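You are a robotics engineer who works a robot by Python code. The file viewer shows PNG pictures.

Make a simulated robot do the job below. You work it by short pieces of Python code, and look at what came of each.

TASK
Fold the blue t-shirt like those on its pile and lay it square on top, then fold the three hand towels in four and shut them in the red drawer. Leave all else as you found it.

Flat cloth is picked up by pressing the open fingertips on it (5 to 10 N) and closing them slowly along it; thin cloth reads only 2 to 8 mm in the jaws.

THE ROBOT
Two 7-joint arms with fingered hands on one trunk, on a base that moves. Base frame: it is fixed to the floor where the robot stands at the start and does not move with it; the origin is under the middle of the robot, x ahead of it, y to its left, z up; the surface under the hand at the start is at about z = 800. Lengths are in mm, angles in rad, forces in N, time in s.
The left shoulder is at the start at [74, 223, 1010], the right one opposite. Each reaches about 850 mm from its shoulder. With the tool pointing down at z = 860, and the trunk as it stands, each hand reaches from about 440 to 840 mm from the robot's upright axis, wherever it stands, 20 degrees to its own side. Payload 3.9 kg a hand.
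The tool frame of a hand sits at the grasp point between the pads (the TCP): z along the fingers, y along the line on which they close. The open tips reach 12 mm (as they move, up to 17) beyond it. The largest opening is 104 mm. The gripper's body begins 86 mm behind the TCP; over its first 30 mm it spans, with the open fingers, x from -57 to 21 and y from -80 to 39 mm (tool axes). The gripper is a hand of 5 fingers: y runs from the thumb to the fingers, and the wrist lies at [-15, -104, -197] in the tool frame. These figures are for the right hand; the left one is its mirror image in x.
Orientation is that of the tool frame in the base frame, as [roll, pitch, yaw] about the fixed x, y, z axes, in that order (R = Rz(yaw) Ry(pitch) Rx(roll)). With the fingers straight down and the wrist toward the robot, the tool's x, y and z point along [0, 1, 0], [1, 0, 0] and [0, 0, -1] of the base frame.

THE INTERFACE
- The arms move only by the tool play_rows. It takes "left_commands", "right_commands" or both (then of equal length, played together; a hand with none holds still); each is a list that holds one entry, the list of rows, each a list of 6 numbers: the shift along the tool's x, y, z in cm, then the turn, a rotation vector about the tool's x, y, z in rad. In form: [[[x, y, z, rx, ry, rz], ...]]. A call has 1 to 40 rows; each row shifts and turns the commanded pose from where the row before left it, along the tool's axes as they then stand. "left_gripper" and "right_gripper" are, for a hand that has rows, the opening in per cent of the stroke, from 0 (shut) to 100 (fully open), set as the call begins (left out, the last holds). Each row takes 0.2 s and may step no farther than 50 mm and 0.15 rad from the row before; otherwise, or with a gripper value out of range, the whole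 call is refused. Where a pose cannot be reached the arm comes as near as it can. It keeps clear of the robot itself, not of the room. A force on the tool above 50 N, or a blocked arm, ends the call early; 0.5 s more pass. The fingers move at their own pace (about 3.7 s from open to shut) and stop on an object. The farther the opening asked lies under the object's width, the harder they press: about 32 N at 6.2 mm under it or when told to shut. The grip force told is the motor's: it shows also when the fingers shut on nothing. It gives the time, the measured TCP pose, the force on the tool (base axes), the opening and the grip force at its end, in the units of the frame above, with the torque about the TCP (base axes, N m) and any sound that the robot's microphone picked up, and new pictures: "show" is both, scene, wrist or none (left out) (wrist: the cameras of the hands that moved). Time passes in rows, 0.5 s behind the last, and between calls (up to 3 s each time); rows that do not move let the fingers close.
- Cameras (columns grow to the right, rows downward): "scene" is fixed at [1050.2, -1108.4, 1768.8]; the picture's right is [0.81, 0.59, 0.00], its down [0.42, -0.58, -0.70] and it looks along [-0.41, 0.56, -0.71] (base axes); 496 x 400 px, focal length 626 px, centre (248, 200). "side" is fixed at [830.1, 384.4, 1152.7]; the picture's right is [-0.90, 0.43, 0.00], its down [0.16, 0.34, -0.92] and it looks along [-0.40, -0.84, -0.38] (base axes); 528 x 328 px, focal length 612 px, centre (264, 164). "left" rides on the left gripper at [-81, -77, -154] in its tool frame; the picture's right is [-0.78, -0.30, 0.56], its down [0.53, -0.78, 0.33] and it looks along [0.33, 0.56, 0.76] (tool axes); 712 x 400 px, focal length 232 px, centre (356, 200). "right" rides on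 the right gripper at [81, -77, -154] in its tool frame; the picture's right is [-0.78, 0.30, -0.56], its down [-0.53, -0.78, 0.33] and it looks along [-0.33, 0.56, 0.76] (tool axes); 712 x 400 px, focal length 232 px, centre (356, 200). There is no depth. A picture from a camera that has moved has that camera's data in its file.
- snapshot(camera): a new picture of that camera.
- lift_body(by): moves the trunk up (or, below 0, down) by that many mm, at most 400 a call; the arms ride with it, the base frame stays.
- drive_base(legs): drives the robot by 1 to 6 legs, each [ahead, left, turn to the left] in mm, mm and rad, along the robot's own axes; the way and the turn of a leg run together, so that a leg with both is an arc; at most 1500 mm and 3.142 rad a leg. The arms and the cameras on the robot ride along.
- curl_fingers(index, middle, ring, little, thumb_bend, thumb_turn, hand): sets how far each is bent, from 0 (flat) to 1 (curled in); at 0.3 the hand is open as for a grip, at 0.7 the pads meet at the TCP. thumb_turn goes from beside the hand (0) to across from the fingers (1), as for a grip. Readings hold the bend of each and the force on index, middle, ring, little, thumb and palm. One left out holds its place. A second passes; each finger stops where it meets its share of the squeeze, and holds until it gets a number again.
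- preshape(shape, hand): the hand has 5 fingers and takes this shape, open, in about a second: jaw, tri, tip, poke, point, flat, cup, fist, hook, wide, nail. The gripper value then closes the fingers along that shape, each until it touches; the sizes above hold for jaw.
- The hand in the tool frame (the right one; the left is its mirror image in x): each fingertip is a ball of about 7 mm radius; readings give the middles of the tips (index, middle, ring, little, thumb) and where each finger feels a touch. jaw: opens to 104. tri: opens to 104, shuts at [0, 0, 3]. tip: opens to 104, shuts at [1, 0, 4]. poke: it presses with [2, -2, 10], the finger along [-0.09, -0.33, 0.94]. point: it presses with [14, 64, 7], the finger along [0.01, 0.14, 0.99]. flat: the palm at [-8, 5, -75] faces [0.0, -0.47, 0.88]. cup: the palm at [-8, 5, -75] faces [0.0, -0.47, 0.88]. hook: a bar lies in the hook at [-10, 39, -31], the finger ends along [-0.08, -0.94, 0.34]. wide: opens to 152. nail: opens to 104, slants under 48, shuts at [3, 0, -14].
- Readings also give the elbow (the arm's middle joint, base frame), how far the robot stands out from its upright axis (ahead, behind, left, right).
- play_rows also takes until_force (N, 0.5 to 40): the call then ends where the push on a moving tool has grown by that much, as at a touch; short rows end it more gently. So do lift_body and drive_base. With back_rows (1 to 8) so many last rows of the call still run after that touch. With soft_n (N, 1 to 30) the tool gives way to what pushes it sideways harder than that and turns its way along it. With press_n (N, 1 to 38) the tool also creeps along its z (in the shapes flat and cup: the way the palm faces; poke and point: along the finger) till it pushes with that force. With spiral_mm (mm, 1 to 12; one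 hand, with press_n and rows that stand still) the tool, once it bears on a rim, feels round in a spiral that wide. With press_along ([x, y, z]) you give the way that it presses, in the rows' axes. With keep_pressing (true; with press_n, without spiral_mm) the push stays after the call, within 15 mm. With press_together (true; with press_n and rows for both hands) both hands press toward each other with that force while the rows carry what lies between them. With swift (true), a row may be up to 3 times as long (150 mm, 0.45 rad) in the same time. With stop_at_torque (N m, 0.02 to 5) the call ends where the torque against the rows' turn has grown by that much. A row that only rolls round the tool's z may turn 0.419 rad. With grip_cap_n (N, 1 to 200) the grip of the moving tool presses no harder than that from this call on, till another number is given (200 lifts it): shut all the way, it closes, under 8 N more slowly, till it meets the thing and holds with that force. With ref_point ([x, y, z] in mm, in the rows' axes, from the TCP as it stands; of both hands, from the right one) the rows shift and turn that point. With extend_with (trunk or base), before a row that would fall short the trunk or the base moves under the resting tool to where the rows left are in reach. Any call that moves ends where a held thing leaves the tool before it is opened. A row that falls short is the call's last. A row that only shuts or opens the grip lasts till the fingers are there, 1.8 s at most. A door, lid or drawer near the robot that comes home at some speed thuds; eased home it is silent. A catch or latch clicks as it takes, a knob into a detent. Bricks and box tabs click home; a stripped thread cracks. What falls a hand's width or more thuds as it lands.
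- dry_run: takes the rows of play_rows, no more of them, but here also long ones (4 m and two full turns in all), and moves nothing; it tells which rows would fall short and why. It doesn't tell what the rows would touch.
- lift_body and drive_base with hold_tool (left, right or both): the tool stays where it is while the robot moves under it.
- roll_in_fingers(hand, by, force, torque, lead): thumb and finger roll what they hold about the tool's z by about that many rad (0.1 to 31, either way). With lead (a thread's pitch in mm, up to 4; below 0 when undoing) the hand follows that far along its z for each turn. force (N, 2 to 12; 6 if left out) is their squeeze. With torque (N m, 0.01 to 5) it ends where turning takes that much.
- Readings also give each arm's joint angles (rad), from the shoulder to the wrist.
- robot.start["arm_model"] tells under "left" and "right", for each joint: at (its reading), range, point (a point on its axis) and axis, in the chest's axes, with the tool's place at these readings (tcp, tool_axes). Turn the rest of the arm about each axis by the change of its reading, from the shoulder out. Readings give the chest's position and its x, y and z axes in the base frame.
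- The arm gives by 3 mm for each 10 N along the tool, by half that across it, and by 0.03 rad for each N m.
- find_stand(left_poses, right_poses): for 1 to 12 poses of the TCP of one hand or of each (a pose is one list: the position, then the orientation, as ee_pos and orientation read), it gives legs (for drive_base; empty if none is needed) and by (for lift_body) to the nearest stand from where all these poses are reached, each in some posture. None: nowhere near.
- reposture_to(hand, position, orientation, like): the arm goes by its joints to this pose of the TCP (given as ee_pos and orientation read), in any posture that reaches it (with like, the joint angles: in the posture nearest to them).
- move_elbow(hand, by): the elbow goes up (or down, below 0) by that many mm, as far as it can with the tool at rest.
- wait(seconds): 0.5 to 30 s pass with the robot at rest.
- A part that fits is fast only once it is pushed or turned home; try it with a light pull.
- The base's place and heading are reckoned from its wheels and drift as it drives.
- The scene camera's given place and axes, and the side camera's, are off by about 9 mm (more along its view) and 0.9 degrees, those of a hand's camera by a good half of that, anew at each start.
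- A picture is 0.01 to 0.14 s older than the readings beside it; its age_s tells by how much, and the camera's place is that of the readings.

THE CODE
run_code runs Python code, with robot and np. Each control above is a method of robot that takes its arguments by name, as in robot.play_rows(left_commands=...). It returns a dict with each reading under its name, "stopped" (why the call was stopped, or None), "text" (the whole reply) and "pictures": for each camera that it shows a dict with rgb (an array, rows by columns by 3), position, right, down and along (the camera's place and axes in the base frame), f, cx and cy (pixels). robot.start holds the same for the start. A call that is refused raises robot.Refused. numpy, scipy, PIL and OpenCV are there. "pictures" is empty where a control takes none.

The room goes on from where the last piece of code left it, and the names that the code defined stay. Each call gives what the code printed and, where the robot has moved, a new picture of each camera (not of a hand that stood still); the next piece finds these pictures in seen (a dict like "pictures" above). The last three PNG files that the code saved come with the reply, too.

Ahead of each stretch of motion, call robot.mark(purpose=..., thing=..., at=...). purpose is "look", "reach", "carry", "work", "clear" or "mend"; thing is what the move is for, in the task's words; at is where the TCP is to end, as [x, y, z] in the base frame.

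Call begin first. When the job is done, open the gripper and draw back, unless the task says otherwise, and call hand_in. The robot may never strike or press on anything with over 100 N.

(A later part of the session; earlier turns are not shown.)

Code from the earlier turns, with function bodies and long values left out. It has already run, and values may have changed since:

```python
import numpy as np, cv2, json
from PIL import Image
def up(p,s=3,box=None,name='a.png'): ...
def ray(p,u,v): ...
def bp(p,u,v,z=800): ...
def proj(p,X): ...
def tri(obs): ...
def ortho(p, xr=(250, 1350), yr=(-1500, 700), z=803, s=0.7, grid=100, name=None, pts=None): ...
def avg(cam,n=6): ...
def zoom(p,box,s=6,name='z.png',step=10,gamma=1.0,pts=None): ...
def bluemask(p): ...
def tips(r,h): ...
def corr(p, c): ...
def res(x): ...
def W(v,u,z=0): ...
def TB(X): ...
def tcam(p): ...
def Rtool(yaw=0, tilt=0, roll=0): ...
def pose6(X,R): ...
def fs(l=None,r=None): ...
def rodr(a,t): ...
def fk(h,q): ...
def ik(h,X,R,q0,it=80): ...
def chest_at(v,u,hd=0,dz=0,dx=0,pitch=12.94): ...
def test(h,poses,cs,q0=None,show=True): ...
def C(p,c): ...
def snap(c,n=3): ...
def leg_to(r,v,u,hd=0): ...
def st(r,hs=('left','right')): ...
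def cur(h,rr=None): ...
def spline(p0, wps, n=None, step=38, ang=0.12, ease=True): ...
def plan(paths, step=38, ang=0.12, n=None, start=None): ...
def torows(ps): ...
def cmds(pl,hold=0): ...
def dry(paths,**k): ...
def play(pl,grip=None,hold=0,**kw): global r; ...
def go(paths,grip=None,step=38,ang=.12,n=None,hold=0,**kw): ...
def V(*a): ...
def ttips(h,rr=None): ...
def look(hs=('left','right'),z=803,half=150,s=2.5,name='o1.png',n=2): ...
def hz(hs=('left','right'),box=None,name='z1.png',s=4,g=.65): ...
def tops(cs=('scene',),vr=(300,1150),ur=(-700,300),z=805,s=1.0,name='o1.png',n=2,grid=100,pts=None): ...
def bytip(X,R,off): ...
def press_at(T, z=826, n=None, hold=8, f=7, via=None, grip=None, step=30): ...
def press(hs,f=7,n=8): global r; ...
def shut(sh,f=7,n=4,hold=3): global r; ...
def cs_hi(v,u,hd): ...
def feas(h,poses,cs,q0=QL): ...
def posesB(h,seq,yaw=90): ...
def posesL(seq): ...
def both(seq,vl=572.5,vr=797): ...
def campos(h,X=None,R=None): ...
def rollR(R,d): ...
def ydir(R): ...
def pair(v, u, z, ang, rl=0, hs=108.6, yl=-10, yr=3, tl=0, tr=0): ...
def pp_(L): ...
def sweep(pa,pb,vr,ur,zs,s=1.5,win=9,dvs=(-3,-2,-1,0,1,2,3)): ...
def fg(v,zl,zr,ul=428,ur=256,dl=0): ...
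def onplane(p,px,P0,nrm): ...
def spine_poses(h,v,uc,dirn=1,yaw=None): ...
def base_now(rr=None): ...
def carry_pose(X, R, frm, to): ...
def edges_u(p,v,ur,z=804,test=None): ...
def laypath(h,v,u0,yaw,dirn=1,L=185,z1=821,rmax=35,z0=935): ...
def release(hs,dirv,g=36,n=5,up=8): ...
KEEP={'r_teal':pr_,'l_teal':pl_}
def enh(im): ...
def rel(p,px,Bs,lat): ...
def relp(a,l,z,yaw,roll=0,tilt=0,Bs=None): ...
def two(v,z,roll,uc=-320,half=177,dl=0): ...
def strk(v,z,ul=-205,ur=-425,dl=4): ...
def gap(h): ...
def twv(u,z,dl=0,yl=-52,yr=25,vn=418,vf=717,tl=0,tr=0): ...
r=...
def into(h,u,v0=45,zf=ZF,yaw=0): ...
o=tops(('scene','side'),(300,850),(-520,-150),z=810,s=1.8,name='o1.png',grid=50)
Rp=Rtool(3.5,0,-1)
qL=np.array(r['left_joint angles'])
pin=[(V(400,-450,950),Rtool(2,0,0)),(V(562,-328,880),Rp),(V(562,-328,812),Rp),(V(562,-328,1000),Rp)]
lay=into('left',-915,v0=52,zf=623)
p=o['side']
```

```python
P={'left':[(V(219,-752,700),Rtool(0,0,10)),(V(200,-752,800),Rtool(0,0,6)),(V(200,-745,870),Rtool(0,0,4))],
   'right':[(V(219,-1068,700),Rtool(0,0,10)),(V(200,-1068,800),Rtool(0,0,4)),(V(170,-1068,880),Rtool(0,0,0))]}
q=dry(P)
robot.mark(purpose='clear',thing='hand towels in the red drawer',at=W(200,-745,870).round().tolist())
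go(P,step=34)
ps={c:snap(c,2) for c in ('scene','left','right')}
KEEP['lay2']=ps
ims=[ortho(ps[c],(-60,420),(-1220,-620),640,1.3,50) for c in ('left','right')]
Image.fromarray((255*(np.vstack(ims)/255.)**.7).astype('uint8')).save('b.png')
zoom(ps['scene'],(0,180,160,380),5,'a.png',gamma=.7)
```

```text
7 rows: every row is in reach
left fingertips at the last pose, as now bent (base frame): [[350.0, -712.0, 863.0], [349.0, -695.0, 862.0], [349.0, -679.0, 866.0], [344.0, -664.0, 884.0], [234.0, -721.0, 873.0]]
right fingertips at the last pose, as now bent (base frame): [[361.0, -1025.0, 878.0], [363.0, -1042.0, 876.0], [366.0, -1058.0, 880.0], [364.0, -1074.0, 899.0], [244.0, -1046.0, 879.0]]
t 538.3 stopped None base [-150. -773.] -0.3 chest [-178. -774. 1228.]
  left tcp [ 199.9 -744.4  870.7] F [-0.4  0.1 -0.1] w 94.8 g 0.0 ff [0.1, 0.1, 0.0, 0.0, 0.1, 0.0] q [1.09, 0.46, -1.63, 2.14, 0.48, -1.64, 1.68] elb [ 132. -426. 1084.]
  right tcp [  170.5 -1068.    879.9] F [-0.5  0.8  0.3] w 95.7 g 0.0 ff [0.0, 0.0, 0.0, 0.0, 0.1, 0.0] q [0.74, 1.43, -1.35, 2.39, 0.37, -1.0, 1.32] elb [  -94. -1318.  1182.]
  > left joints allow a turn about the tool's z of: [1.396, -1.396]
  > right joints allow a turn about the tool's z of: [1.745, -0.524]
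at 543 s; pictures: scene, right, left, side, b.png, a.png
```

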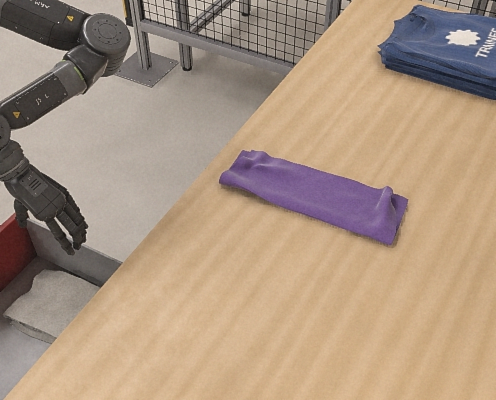

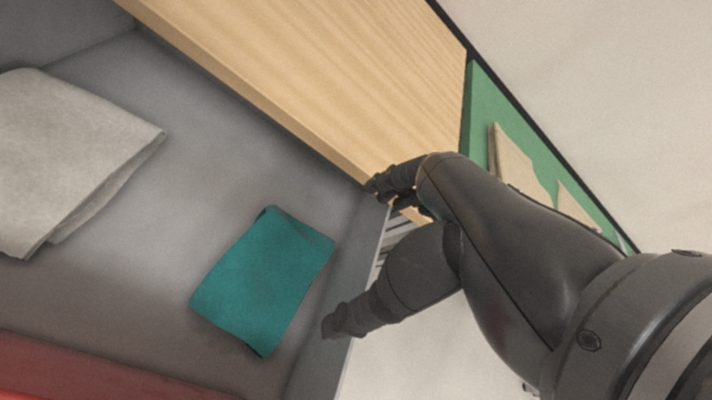

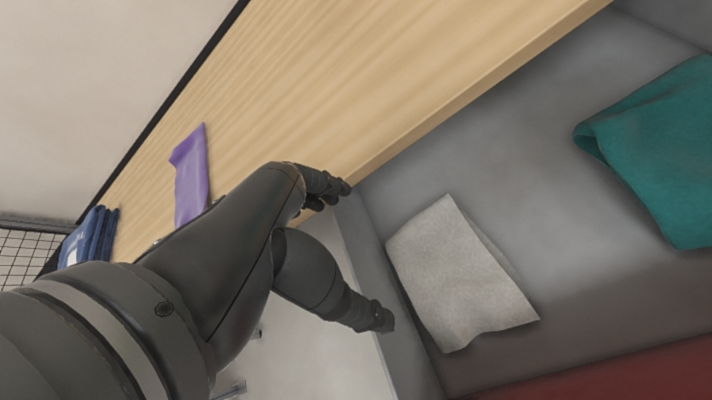

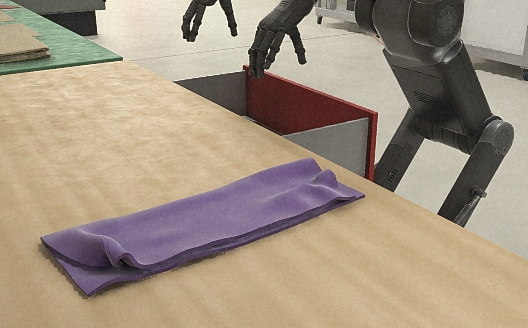

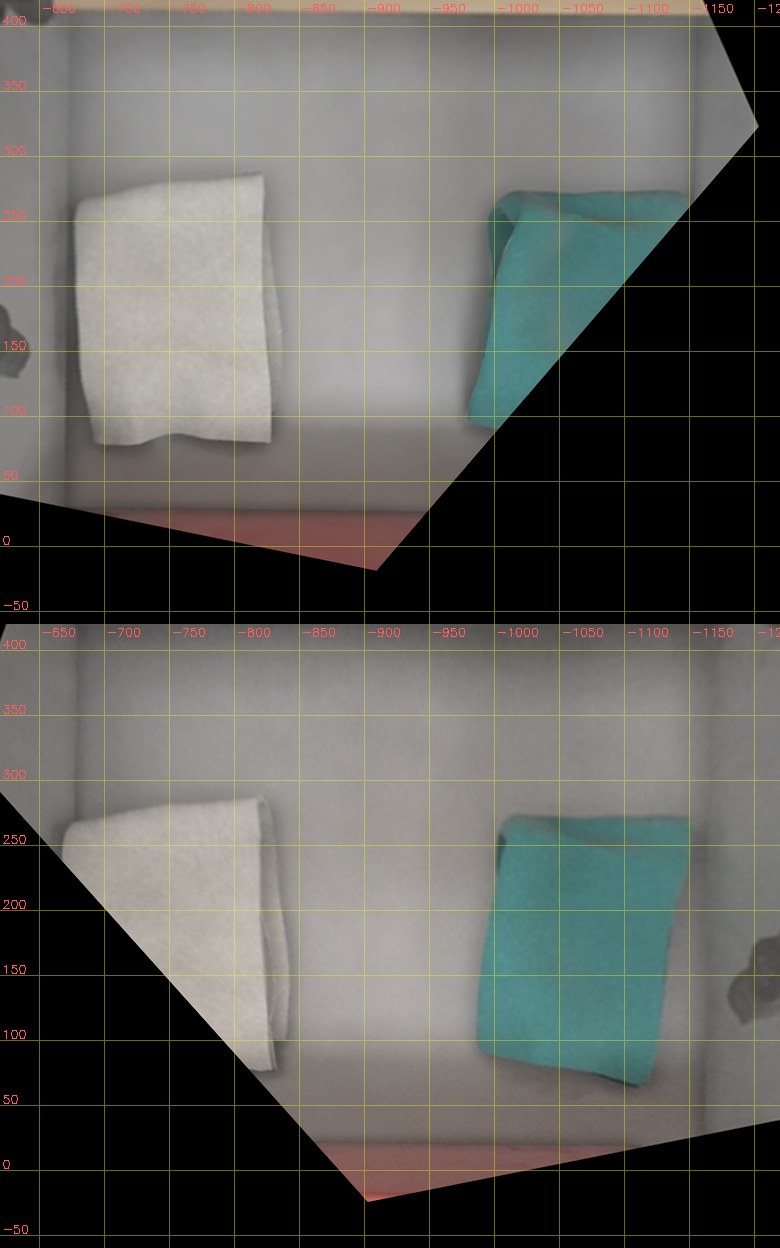

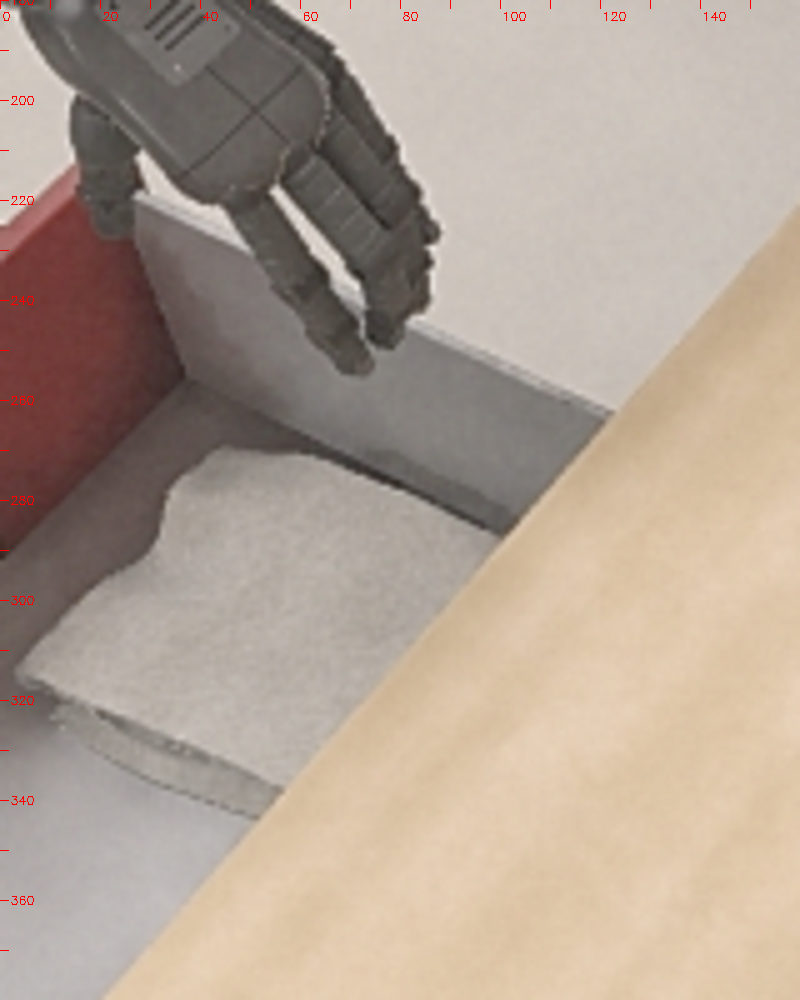

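```python
pa=snap('left',6);pb=snap('right',6)
a=zoom(pa,(550,30,712,270),4,None,gamma=.55);b=zoom(pb,(170,185,350,375),5,None,gamma=.55)
H=max(a.shape[0],b.shape[0]);pad=lambda x:np.pad(x,((0,H-x.shape[0]),(0,0),(0,0)))
Image.fromarray(np.hstack([pad(a),pad(b)])).save('a.png')
zoom(pb,(0,50,190,280),4.5,'b.png',gamma=.7)
```

```text
at 552 s; pictures: a.png, b.png
```

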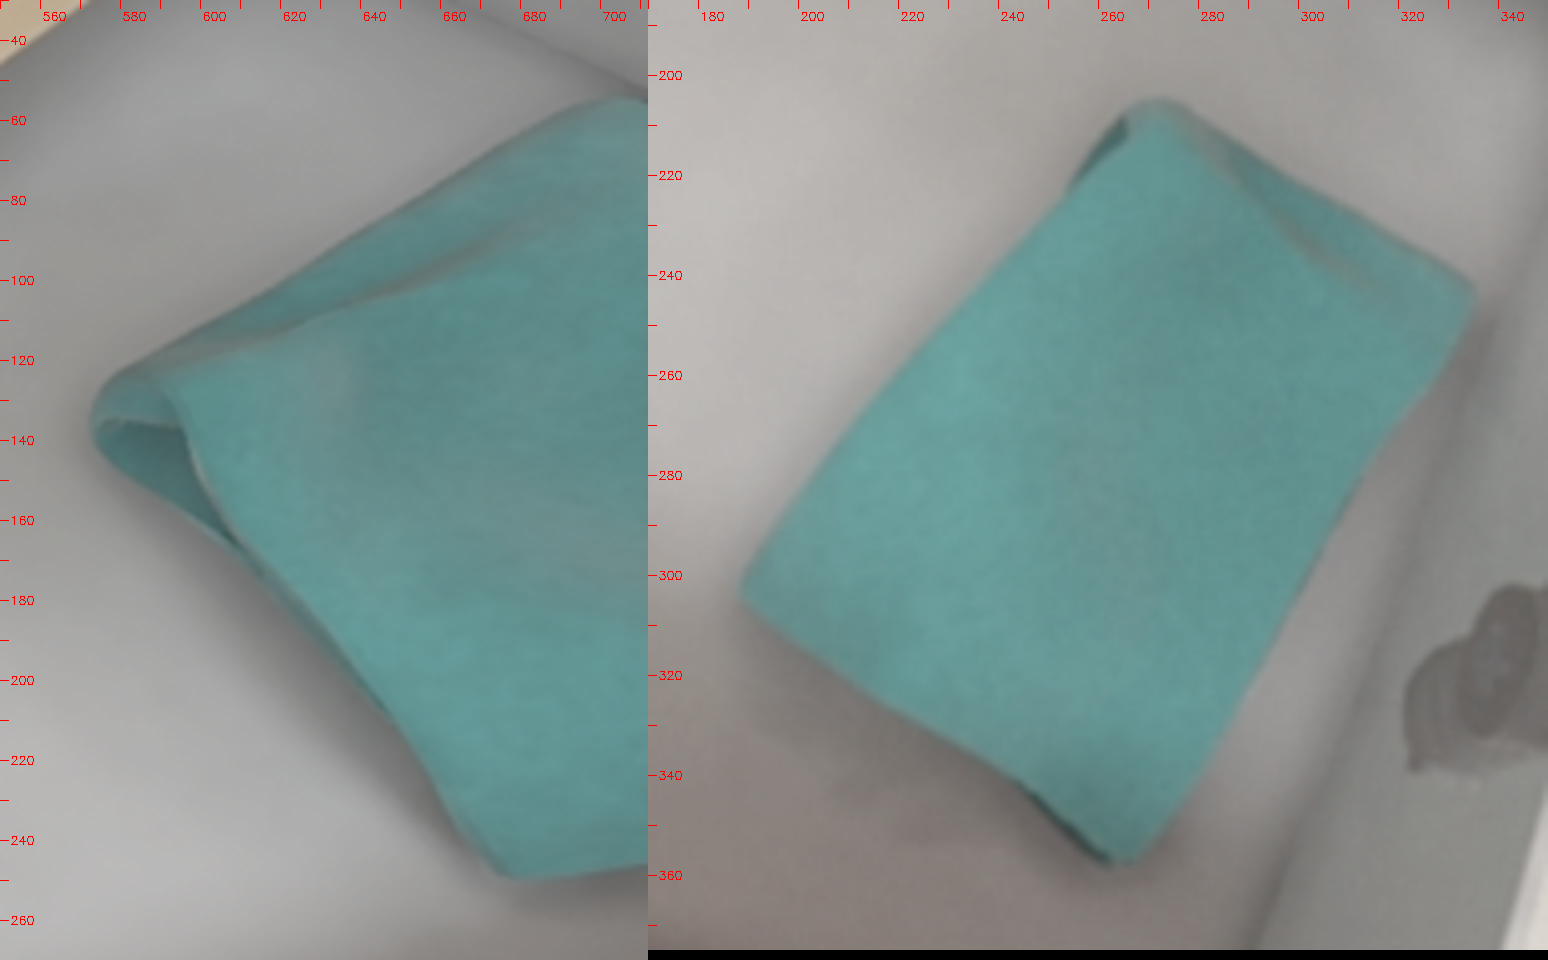

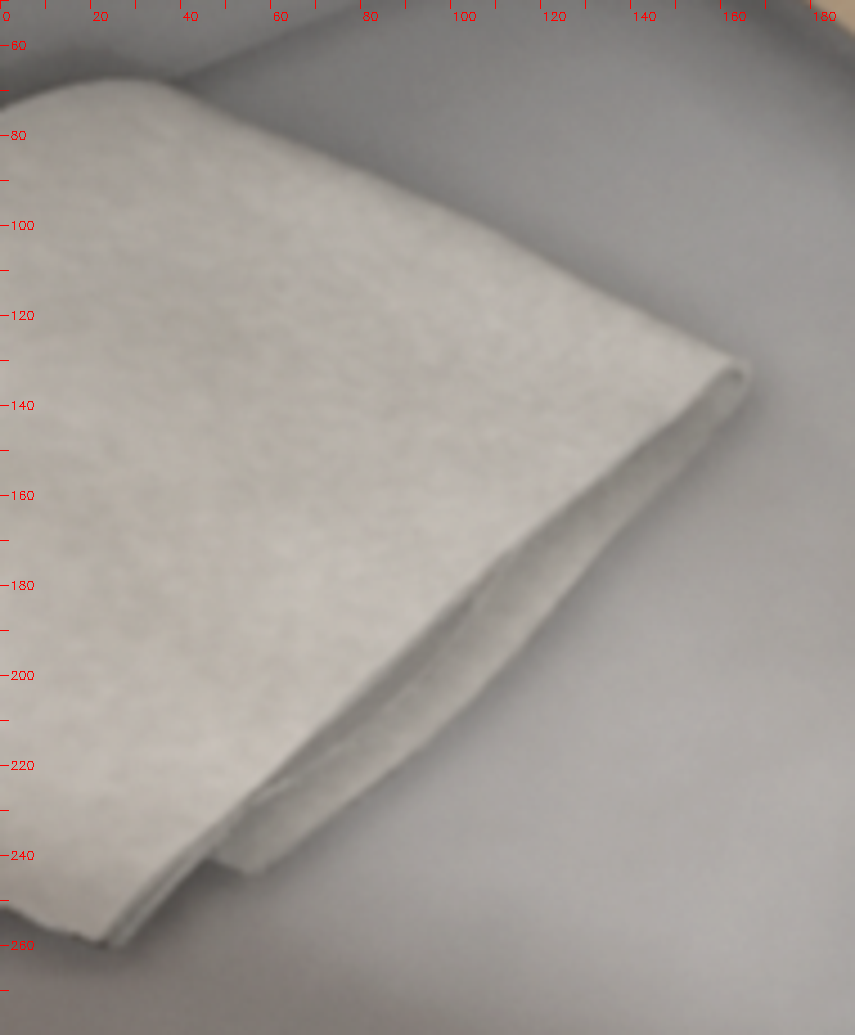

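```python
robot.mark(purpose='reach',thing='purple hand towel',at=W(562,-328,822).round().tolist())
r=robot.drive_base(legs=[leg_to(r,-100,-580,0)]);st(r)
P={'left':[(V(450,-410,890),Rtool(2,0,1)),(V(562,-328,850),Rp)]}
q=dry({'left':P['left']+[(V(562,-328,810),Rp),(V(562,-328,1010),Rp)]})
if 'every row' in q['text']:
    go(P,grip=82,step=36)
    o=tops(('scene','side','left'),(330,800),(-470,-190),z=808,s=1.8,name='o1.png',grid=50,pts=[t for t in ttips('left')])
```

```text
t 554.9 stopped None base [-103. -580.] -0.4 chest [-126. -580. 1228.]
  left tcp [ 251.5 -550.   870.6] F [-0.4  0.1  0.4] w 94.8 g 0.1 ff [0.0, 0.1, 0.0, 0.0, 0.0, 0.0] q [1.09, 0.45, -1.63, 2.13, 0.48, -1.64, 1.68] elb [ 182. -232. 1084.]
  right tcp [ 223.  -873.3  880. ] F [-0.3  0.7  0.2] w 95.7 g 0.0 ff [0.0, 0.0, 0.0, 0.0, 0.0, 0.1] q [0.74, 1.43, -1.35, 2.39, 0.37, -1.0, 1.32] elb [  -41. -1124.  1182.]
19 rows: every row is in reach
left fingertips at the last pose, as now bent (base frame): [[657.0, -250.0, 1008.0], [655.0, -233.0, 1007.0], [653.0, -217.0, 1011.0], [646.0, -202.0, 1028.0], [541.0, -266.0, 1008.0]]
t 558.9 stopped None base [-103. -580.] -0.4 chest [-125. -580. 1228.]
  left tcp [ 562.6 -327.7  849.1] F [-0.2 -0.2  0.1] w 83.5 g 0.1 ff [0.0, 0.0, 0.0, 0.1, 0.0, 0.0] q [1.22, 0.56, -1.49, 1.02, 0.91, -0.78, 0.78] elb [ 186. -201. 1127.]
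  > left joints allow a turn about the tool's z of: [0.349, -1.222]
at 563 s; pictures: scene, right, left, side, o1.png
```

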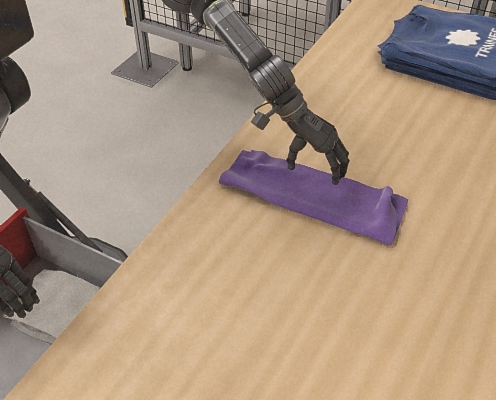

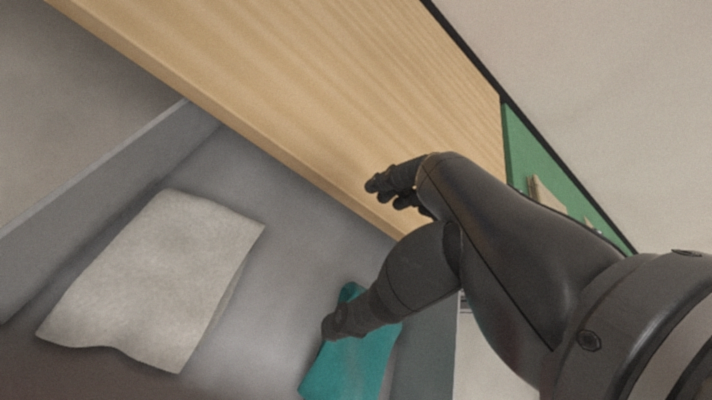

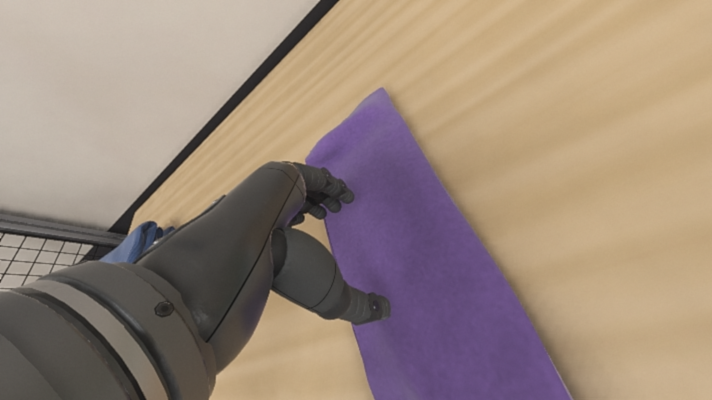

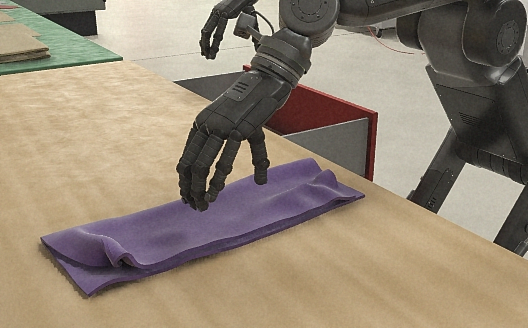

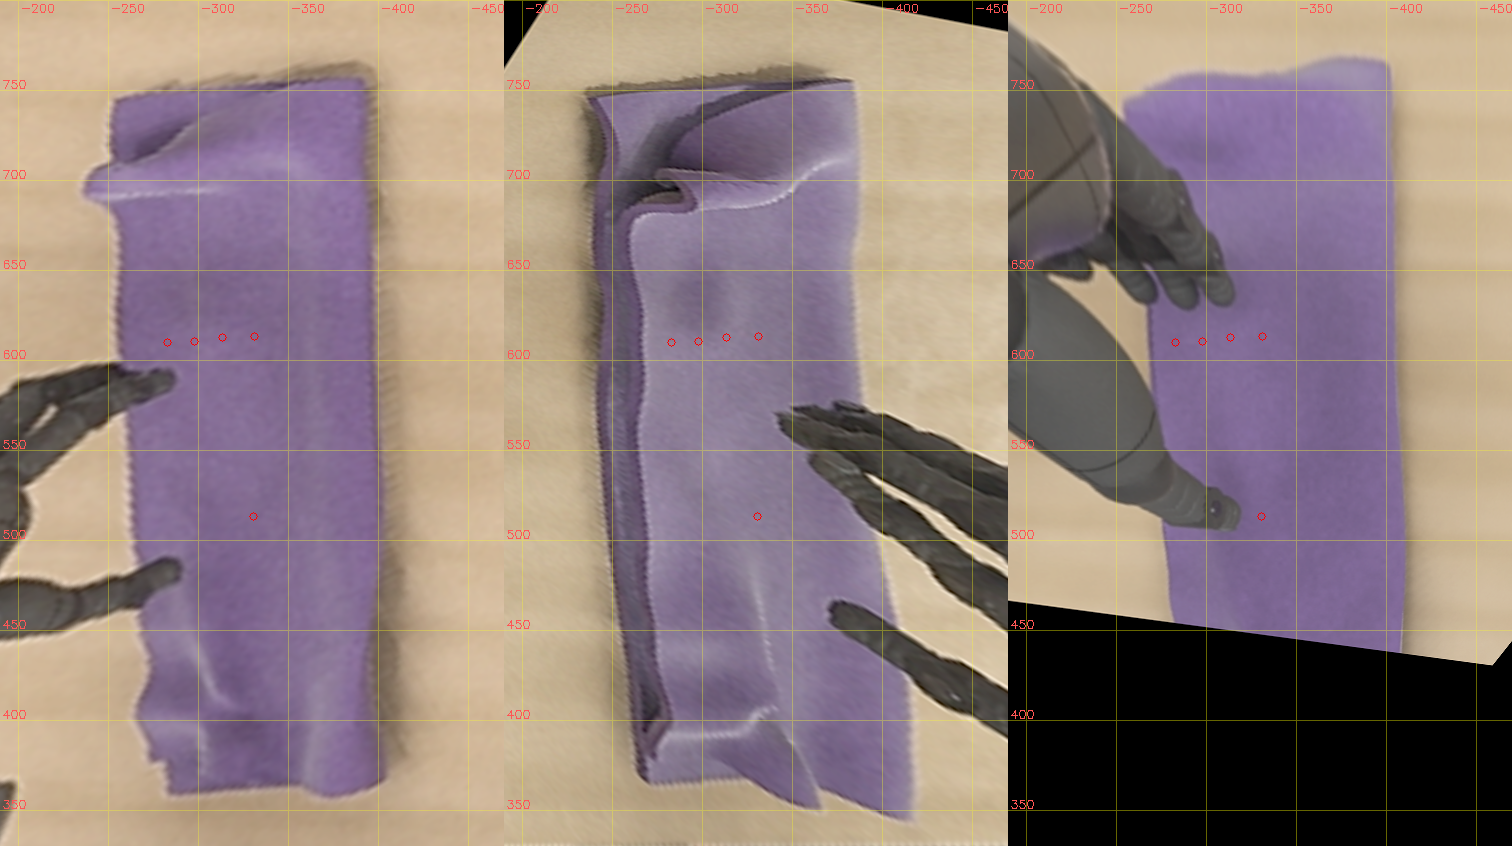

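```python
robot.mark(purpose='work',thing='purple hand towel',at=W(564,-338,812).round().tolist())
go({'left':[(V(564,-338,834),Rp),(V(564,-338,822),Rp)]},step=12)
press(['left'],9,6)
shut({'left':0},9,n=6,hold=8)
print(gap('left'),ttips('left').round())
```

```text
t 565.4 stopped None base [-103. -580.] -0.4 chest [-125. -580. 1228.]
  left tcp [ 564.3 -337.8  821.9] F [0.  0.3 0.3] w 83.5 g 0.1 ff [0.0, 0.0, 0.0, 0.1, 0.1, 0.0] q [1.18, 0.5, -1.5, 0.95, 0.86, -0.73, 0.81] elb [ 189. -216. 1113.]
  > left joints allow a turn about the tool's z of: [0.349, -1.047]
t 567.6 stopped None base [-103. -580.] -0.4 chest [-126. -580. 1228.]
  left tcp [ 564.7 -338.8  816.2] F [-1.4  0.2  9. ] w 87.2 g 16.0 ff [0.0, 0.1, 0.0, 0.1, 0.0, 0.1] q [1.16, 0.49, -1.49, 0.92, 0.86, -0.71, 0.8] elb [ 190. -222. 1109.]
  > left joints allow a turn about the tool's z of: [0.349, -1.047]
t 571.1 stopped None base [-103. -580.] -0.4 chest [-126. -580. 1228.]
  left tcp [ 566.  -338.6  815.9] F [0.2 0.3 9.5] w 10.8 g 32.0 ff [0.0, 0.1, 0.1, 0.0, 0.1, 0.1] q [1.16, 0.49, -1.49, 0.92, 0.85, -0.7, 0.8] elb [ 189. -221. 1108.]
  > left joints allow a turn about the tool's z of: [0.349, -1.047]
(np.float64(19.4), np.float64(15.5)) [[ 582. -341.  813.]
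 [ 578. -328.  813.]
 [ 573. -311.  815.]
 [ 573. -296.  829.]
 [ 563. -342.  817.]]
at 572 s; pictures: scene, left, side
```

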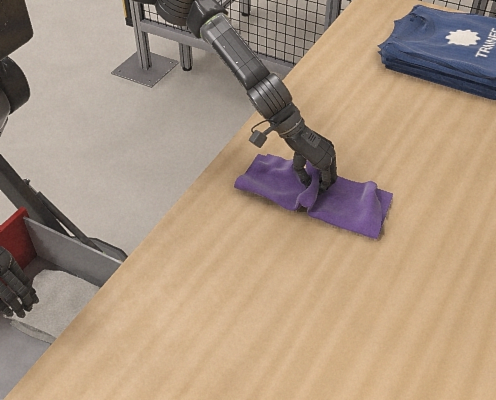

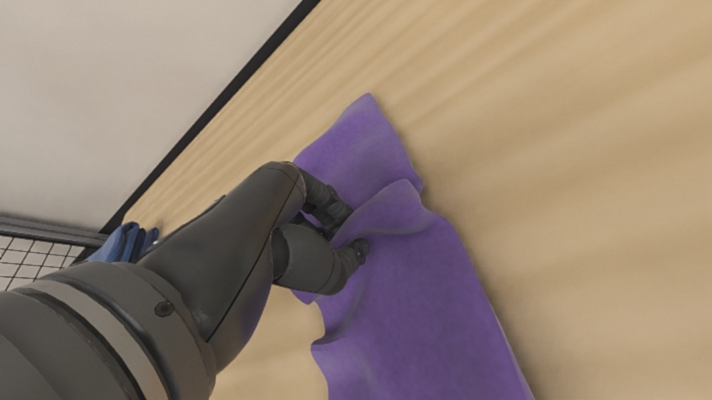

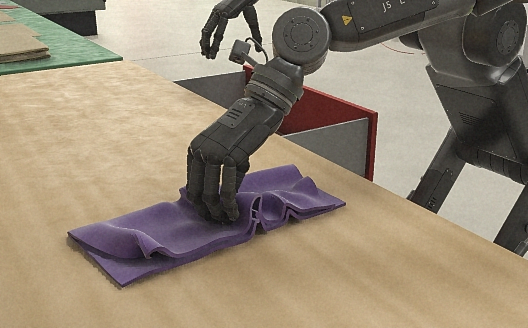

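```python
ps={c:snap(c,3) for c in ('scene','side','left')}
zoom(ps['side'],(160,140,360,270),7,'a.png',gamma=.65)
zoom(ps['left'],(270,130,470,370),4.5,'b.png',gamma=.65)
r=robot.wait(seconds=.5);st(r,['left']);print(gap('left'),ttips('left').round())
```

```text
t 580.3 stopped None base [-103. -580.] -0.4 chest [-126. -580. 1228.]
  left tcp [ 566.  -338.9  815.9] F [ 0.3 -0.   9.4] w 10.1 g 31.8 ff [0.1, 0.0, 0.1, 0.0, 0.0, 0.0] q [1.16, 0.49, -1.49, 0.92, 0.85, -0.7, 0.8] elb [ 190. -222. 1108.]
(np.float64(21.2), np.float64(16.4)) [[ 583. -340.  812.]
 [ 577. -326.  813.]
 [ 573. -311.  815.]
 [ 571. -296.  828.]
 [ 561. -340.  817.]]
at 581 s; pictures: scene, side, a.png, b.png
```

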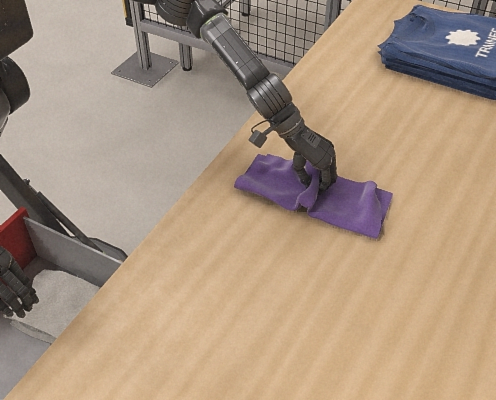

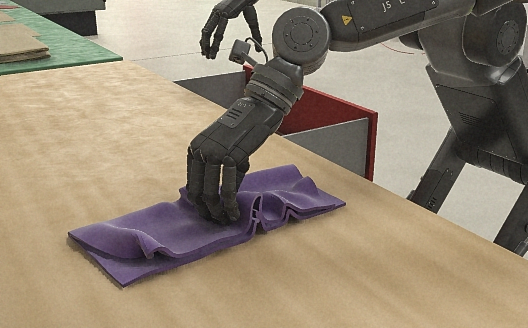

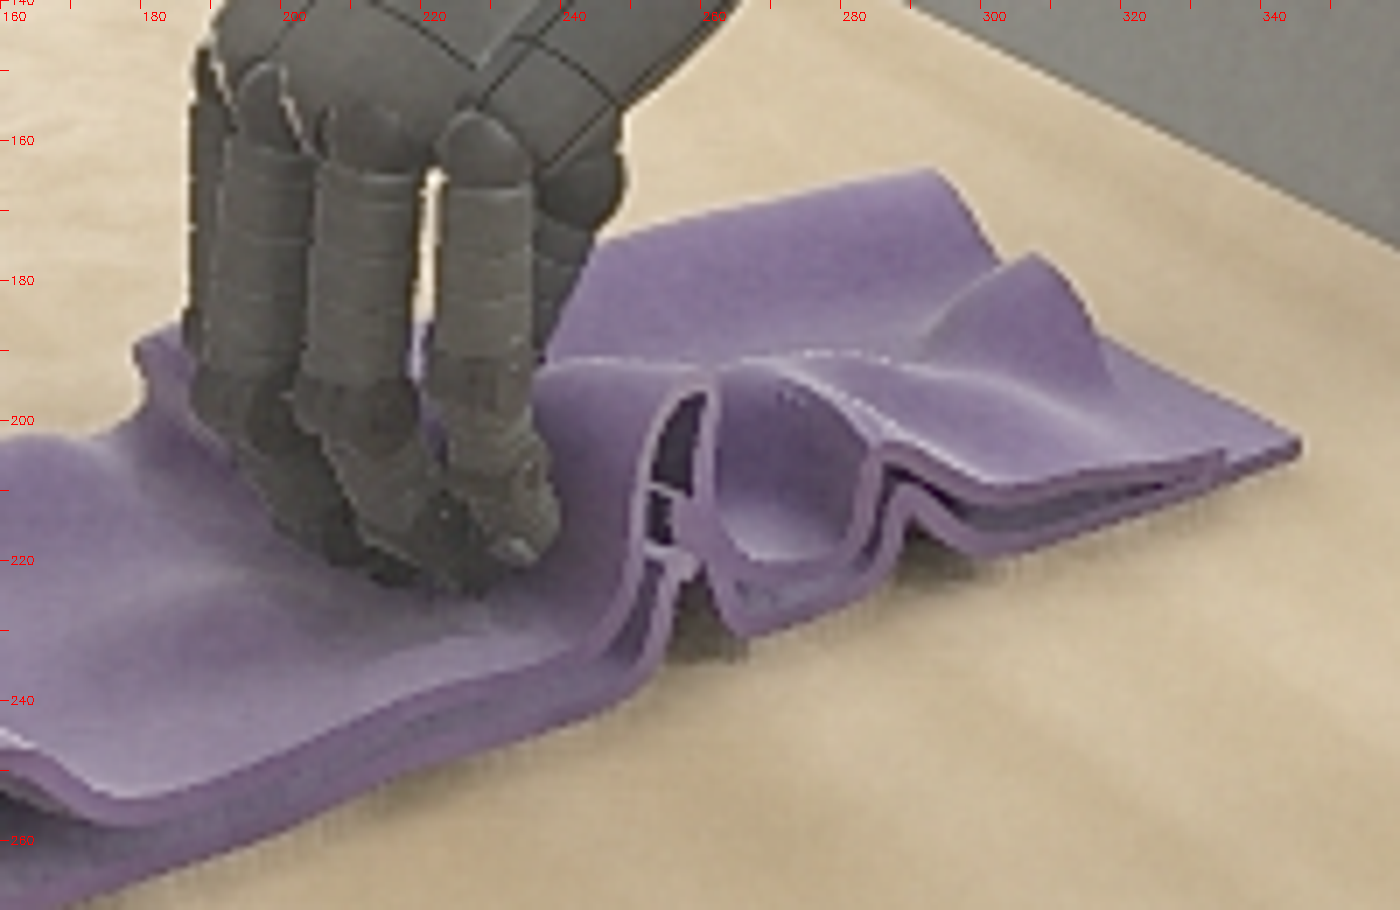

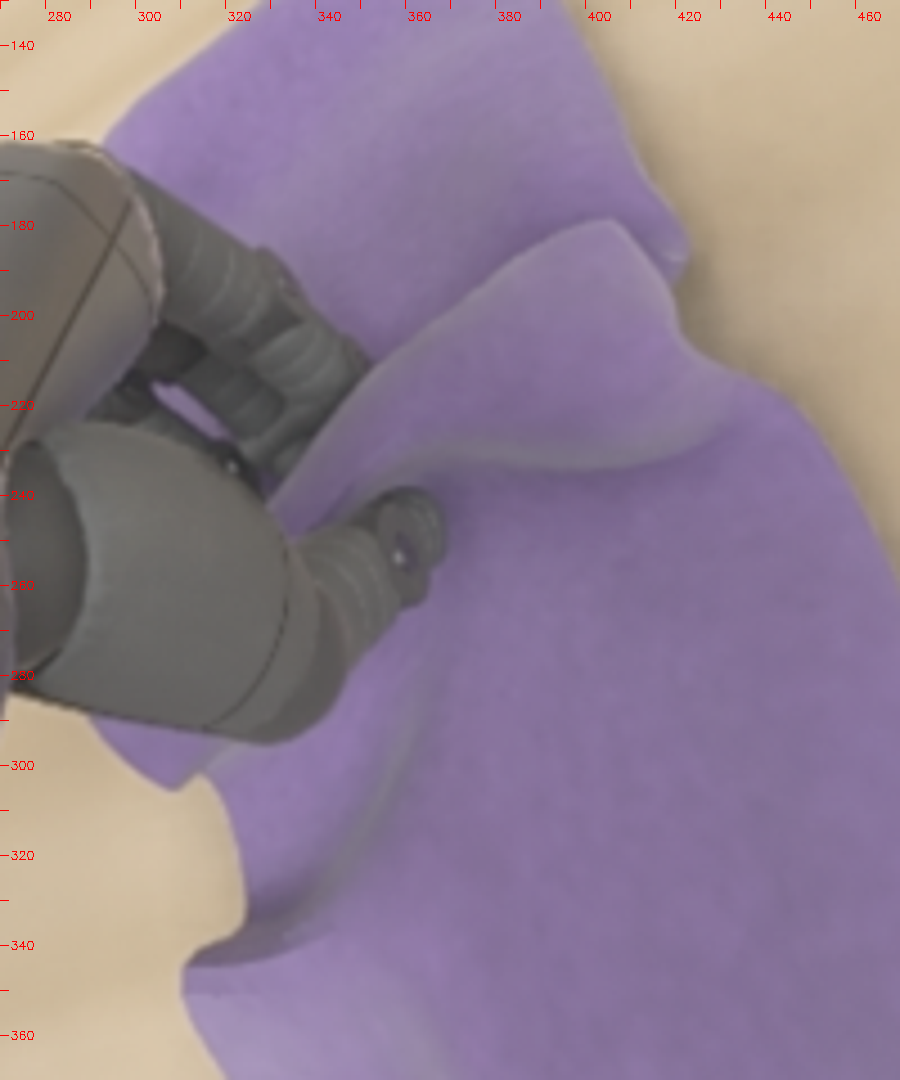

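```python
robot.mark(purpose='work',thing='purple hand towel',at=W(555,-340,1012).round().tolist())
go({'left':[(V(566,-339,900),Rp),(V(558,-340,1012),Rtool(2,0,2))]},step=24)
print(gap('left'))
ps={c:snap(c,1) for c in ('scene','side','left')}
zoom(ps['side'],(140,20,360,260),4,'a.png',gamma=.65)
zoom(ps['scene'],(220,60,400,240),5,'b.png',gamma=.65)
```

```text
t 584.5 stopped None base [-103. -580.] -0.4 chest [-125. -579. 1227.]
  left tcp [ 558.5 -339.4 1006.7] F [-0.1  0.1 -0.2] w 1.8 g 32.1 ff [0.0, 0.0, 0.1, 0.0, 0.1, 0.0] q [1.45, 0.61, -1.39, 1.18, 1.07, -1.14, 0.66] elb [ 194. -186. 1195.]
  > left joints allow a turn about the tool's z of: [1.047, -1.396]
(np.float64(21.0), np.float64(14.6))
at 587 s; pictures: scene, left, side, a.png, b.png
```

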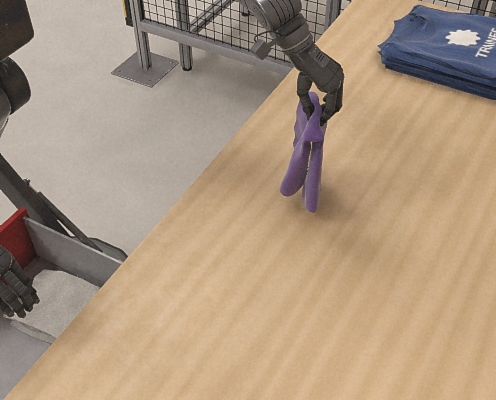

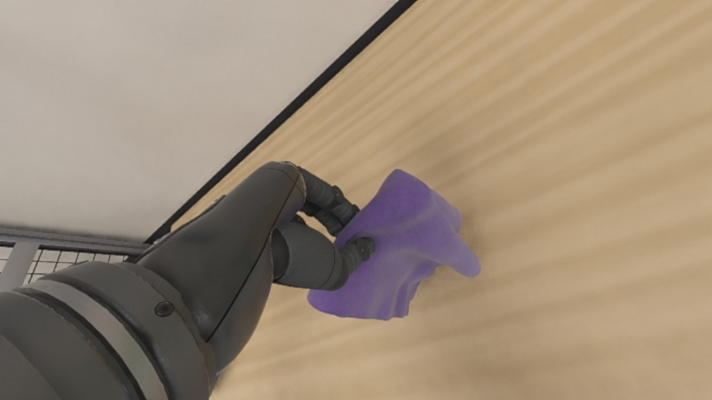

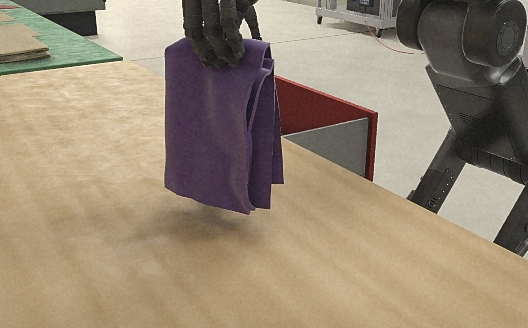

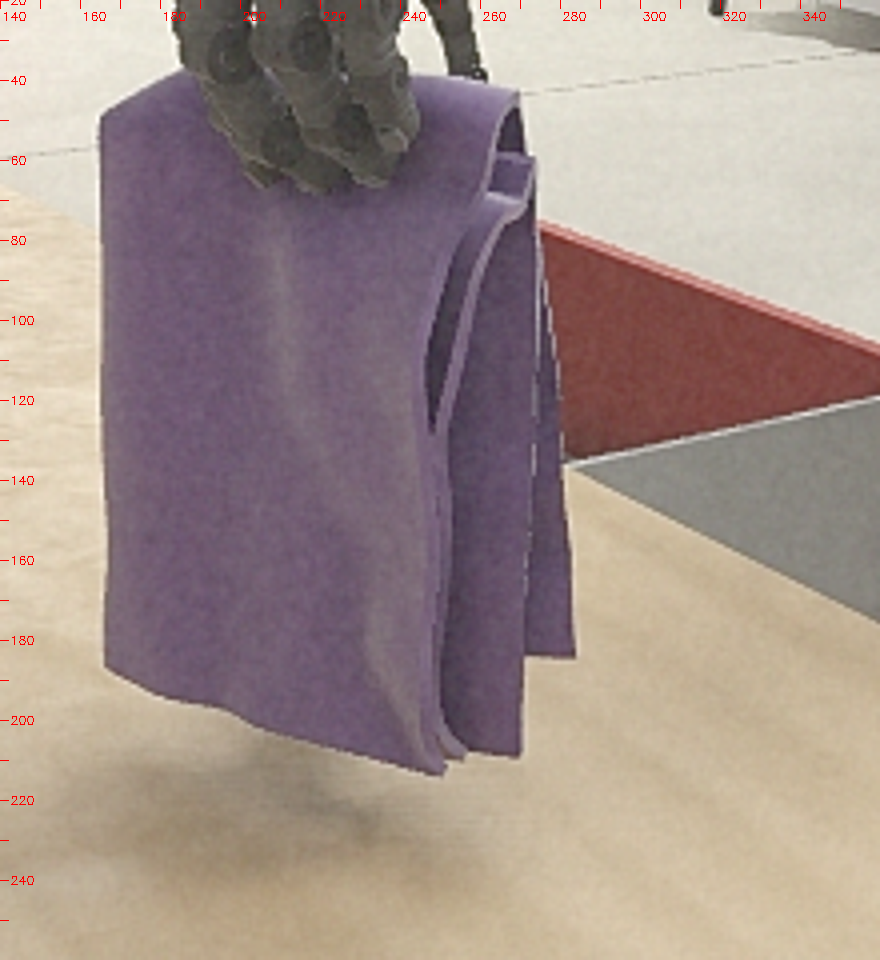

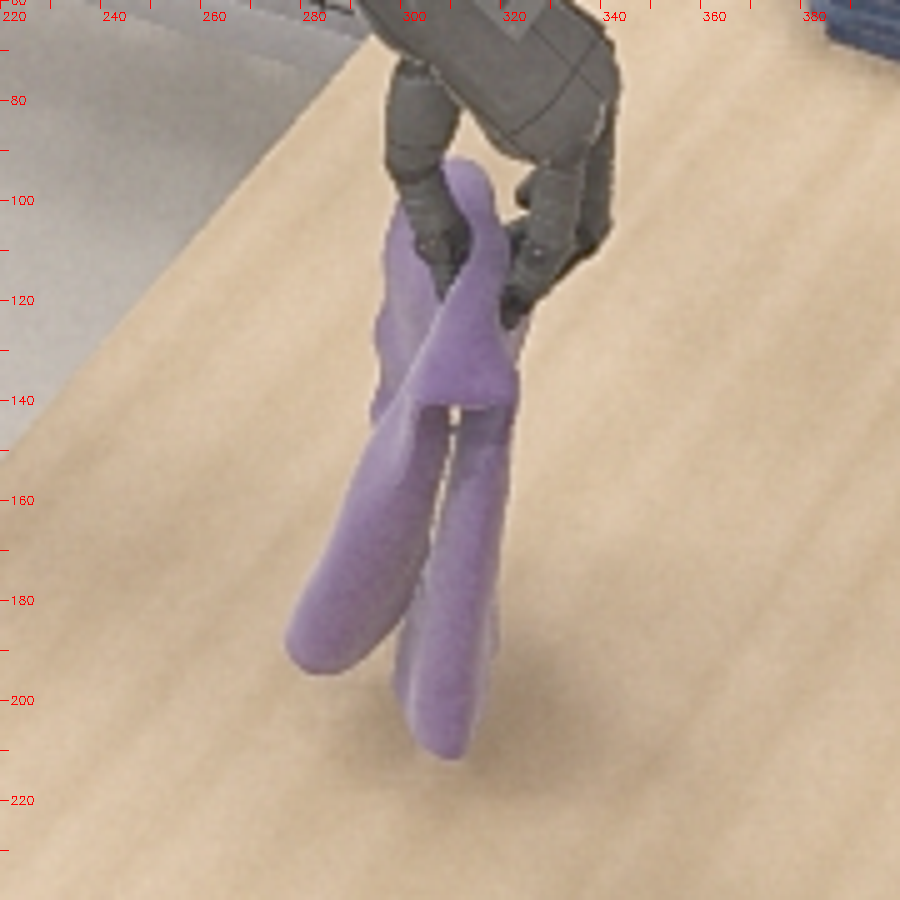

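```python
robot.mark(purpose='carry',thing='purple hand towel into the red drawer',at=W(217,-912,649).round().tolist())
r=robot.drive_base(legs=[leg_to(r,-135,-880,0)]);st(r)
def lay3(u): return [(V(160,u,935),Rtool(0,0,14)),(V(74,u,820),Rtool(0,0,22)),(V(96,u,773),Rtool(0,0,26)),(V(158,u,702),Rtool(0,0,32)),(V(217,u,651),Rtool(0,0,35))]
pre=[(V(300,-860,1003),Rtool(0,0,5))]
q=dry({'left':pre+lay3(-912)})
if 'every row' in q['text']:
    go({'left':pre+lay3(-912)[:1]},step=32)
print(gap('left'))
ps={c:snap(c,1) for c in ('left','right')}
ims=[ortho(ps[c],(-60,420),(-1220,-620),635,1.3,50) for c in ('left','right')]
Image.fromarray((255*(np.vstack(ims)/255.)**.7).astype('uint8')).save('b.png')
```

```text
t 590.9 stopped None base [-128. -881.] -0.1 chest [-157. -884. 1227.]
  left tcp [ 525.1 -640.9 1006.6] F [-0.3 -0.1 -0.1] w 1.8 g 32.3 ff [0.1, 0.0, 0.1, 0.0, 0.0, 0.0] q [1.45, 0.61, -1.39, 1.17, 1.07, -1.13, 0.66] elb [ 160. -488. 1195.]
  right tcp [  192.7 -1175.9   879.5] F [-0.8  1.1 -0.1] w 95.7 g 0.0 ff [0.0, 0.0, 0.1, 0.0, 0.0, 0.0] q [0.74, 1.43, -1.35, 2.39, 0.37, -1.0, 1.32] elb [  -70. -1427.  1182.]
25 rows: every row is in reach
left fingertips at the last pose, as now bent (base frame): [[338.0, -884.0, 639.0], [332.0, -867.0, 642.0], [326.0, -849.0, 650.0], [334.0, -833.0, 659.0], [325.0, -885.0, 654.0]]
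t 595.8 stopped None base [-128. -881.] -0.1 chest [-158. -885. 1227.]
  left tcp [ 158.4 -911.5  935.8] F [ 0.2  1.  -0.8] w 0.0 g 31.6 ff [0.0, 0.1, 0.0, 0.1, 0.0, 0.1] q [1.32, 0.23, -1.62, 2.16, 0.92, -1.76, 1.89] elb [ 194. -605. 1142.]
  > left joints allow a turn about the tool's z of: [4.538, -1.222]
(np.float64(18.3), np.float64(11.9))
at 598 s; pictures: scene, right, left, side, b.png
```

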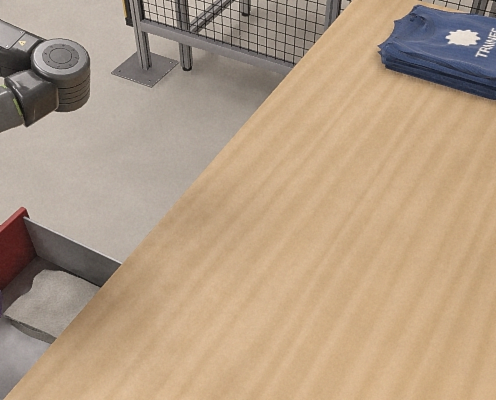

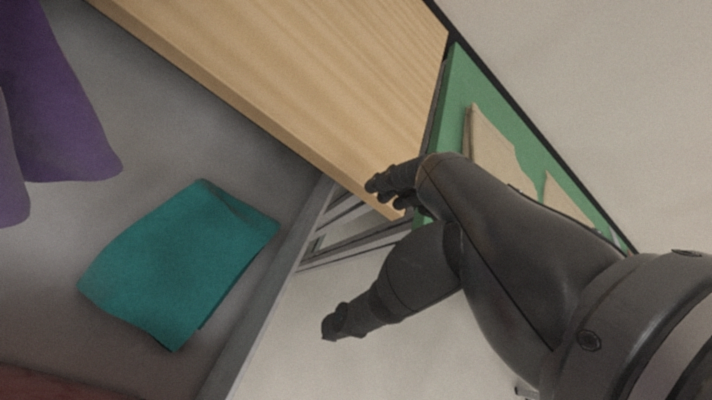

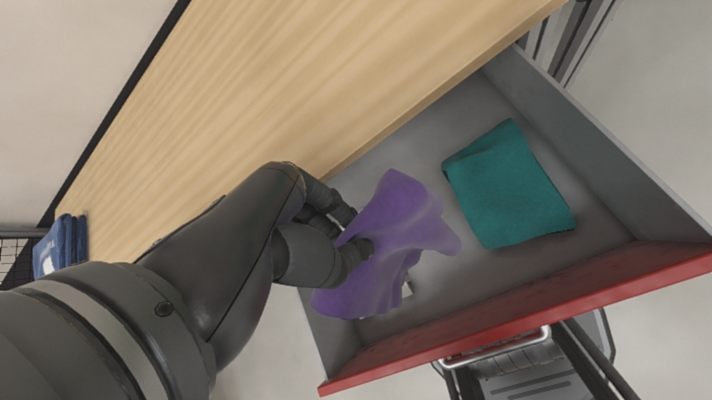

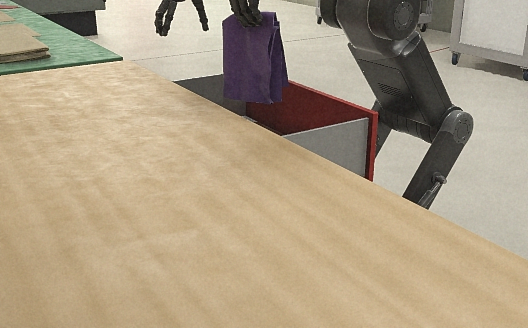

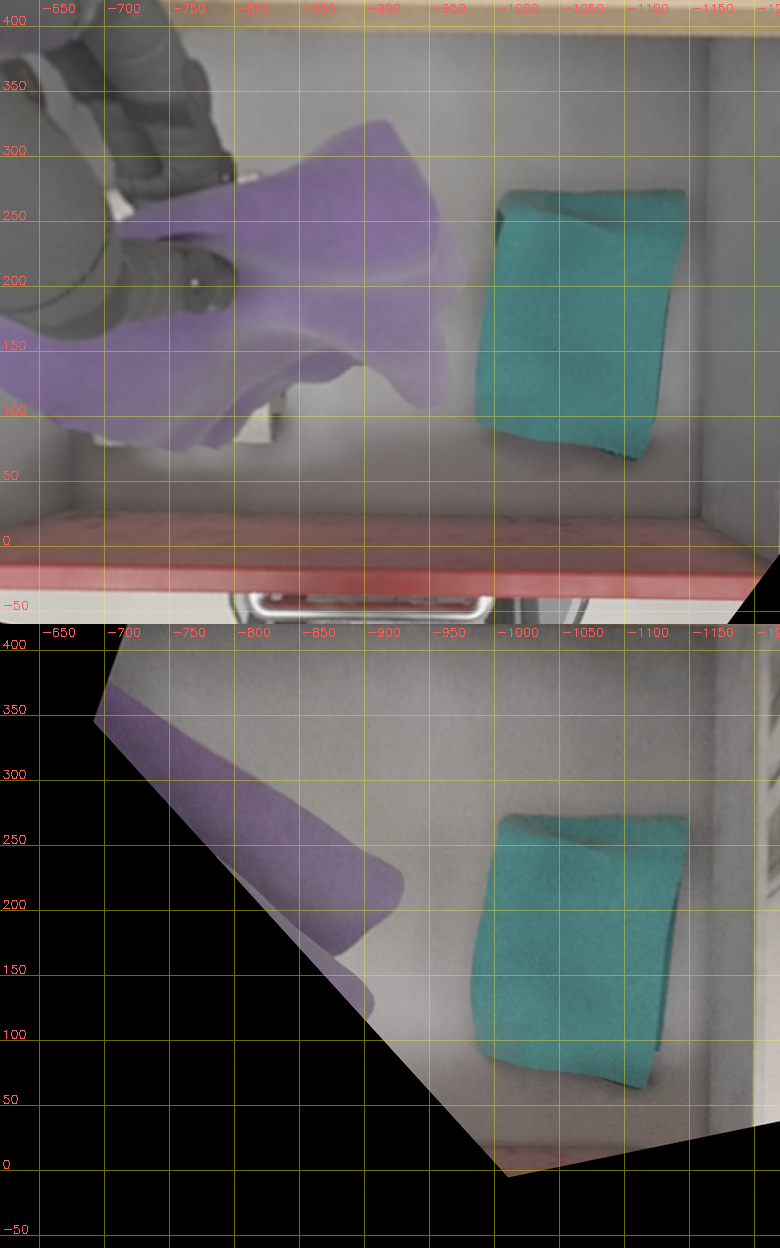

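```python
robot.mark(purpose='carry',thing='purple hand towel into the red drawer',at=W(217,-910,651).round().tolist())
go({'left':lay3(-910)[1:]},step=24)
print(gap('left'))
ps={c:snap(c,1) for c in ('scene','left','right')}
Image.fromarray((255*(np.vstack([ps['left']['rgb'],ps['right']['rgb']])/255.)**.6).astype('uint8')).resize((1068,1200),Image.BICUBIC).save('b.png')
```

```text
t 602.7 stopped None base [-128. -881.] -0.1 chest [-158. -885. 1227.]
  left tcp [ 217.5 -911.2  650.9] F [-1.4  1.9  1.5] w 0.0 g 32.2 ff [0.1, 0.0, 0.0, 0.0, 0.1, 0.0] q [0.94, 0.08, -1.81, 1.09, 1.04, -1.05, 1.24] elb [ 142. -654. 1027.]
  > left joints allow a turn about the tool's z of: [1.396, -0.873]
(np.float64(18.8), np.float64(10.6))
at 605 s; pictures: scene, left, side, b.png
```

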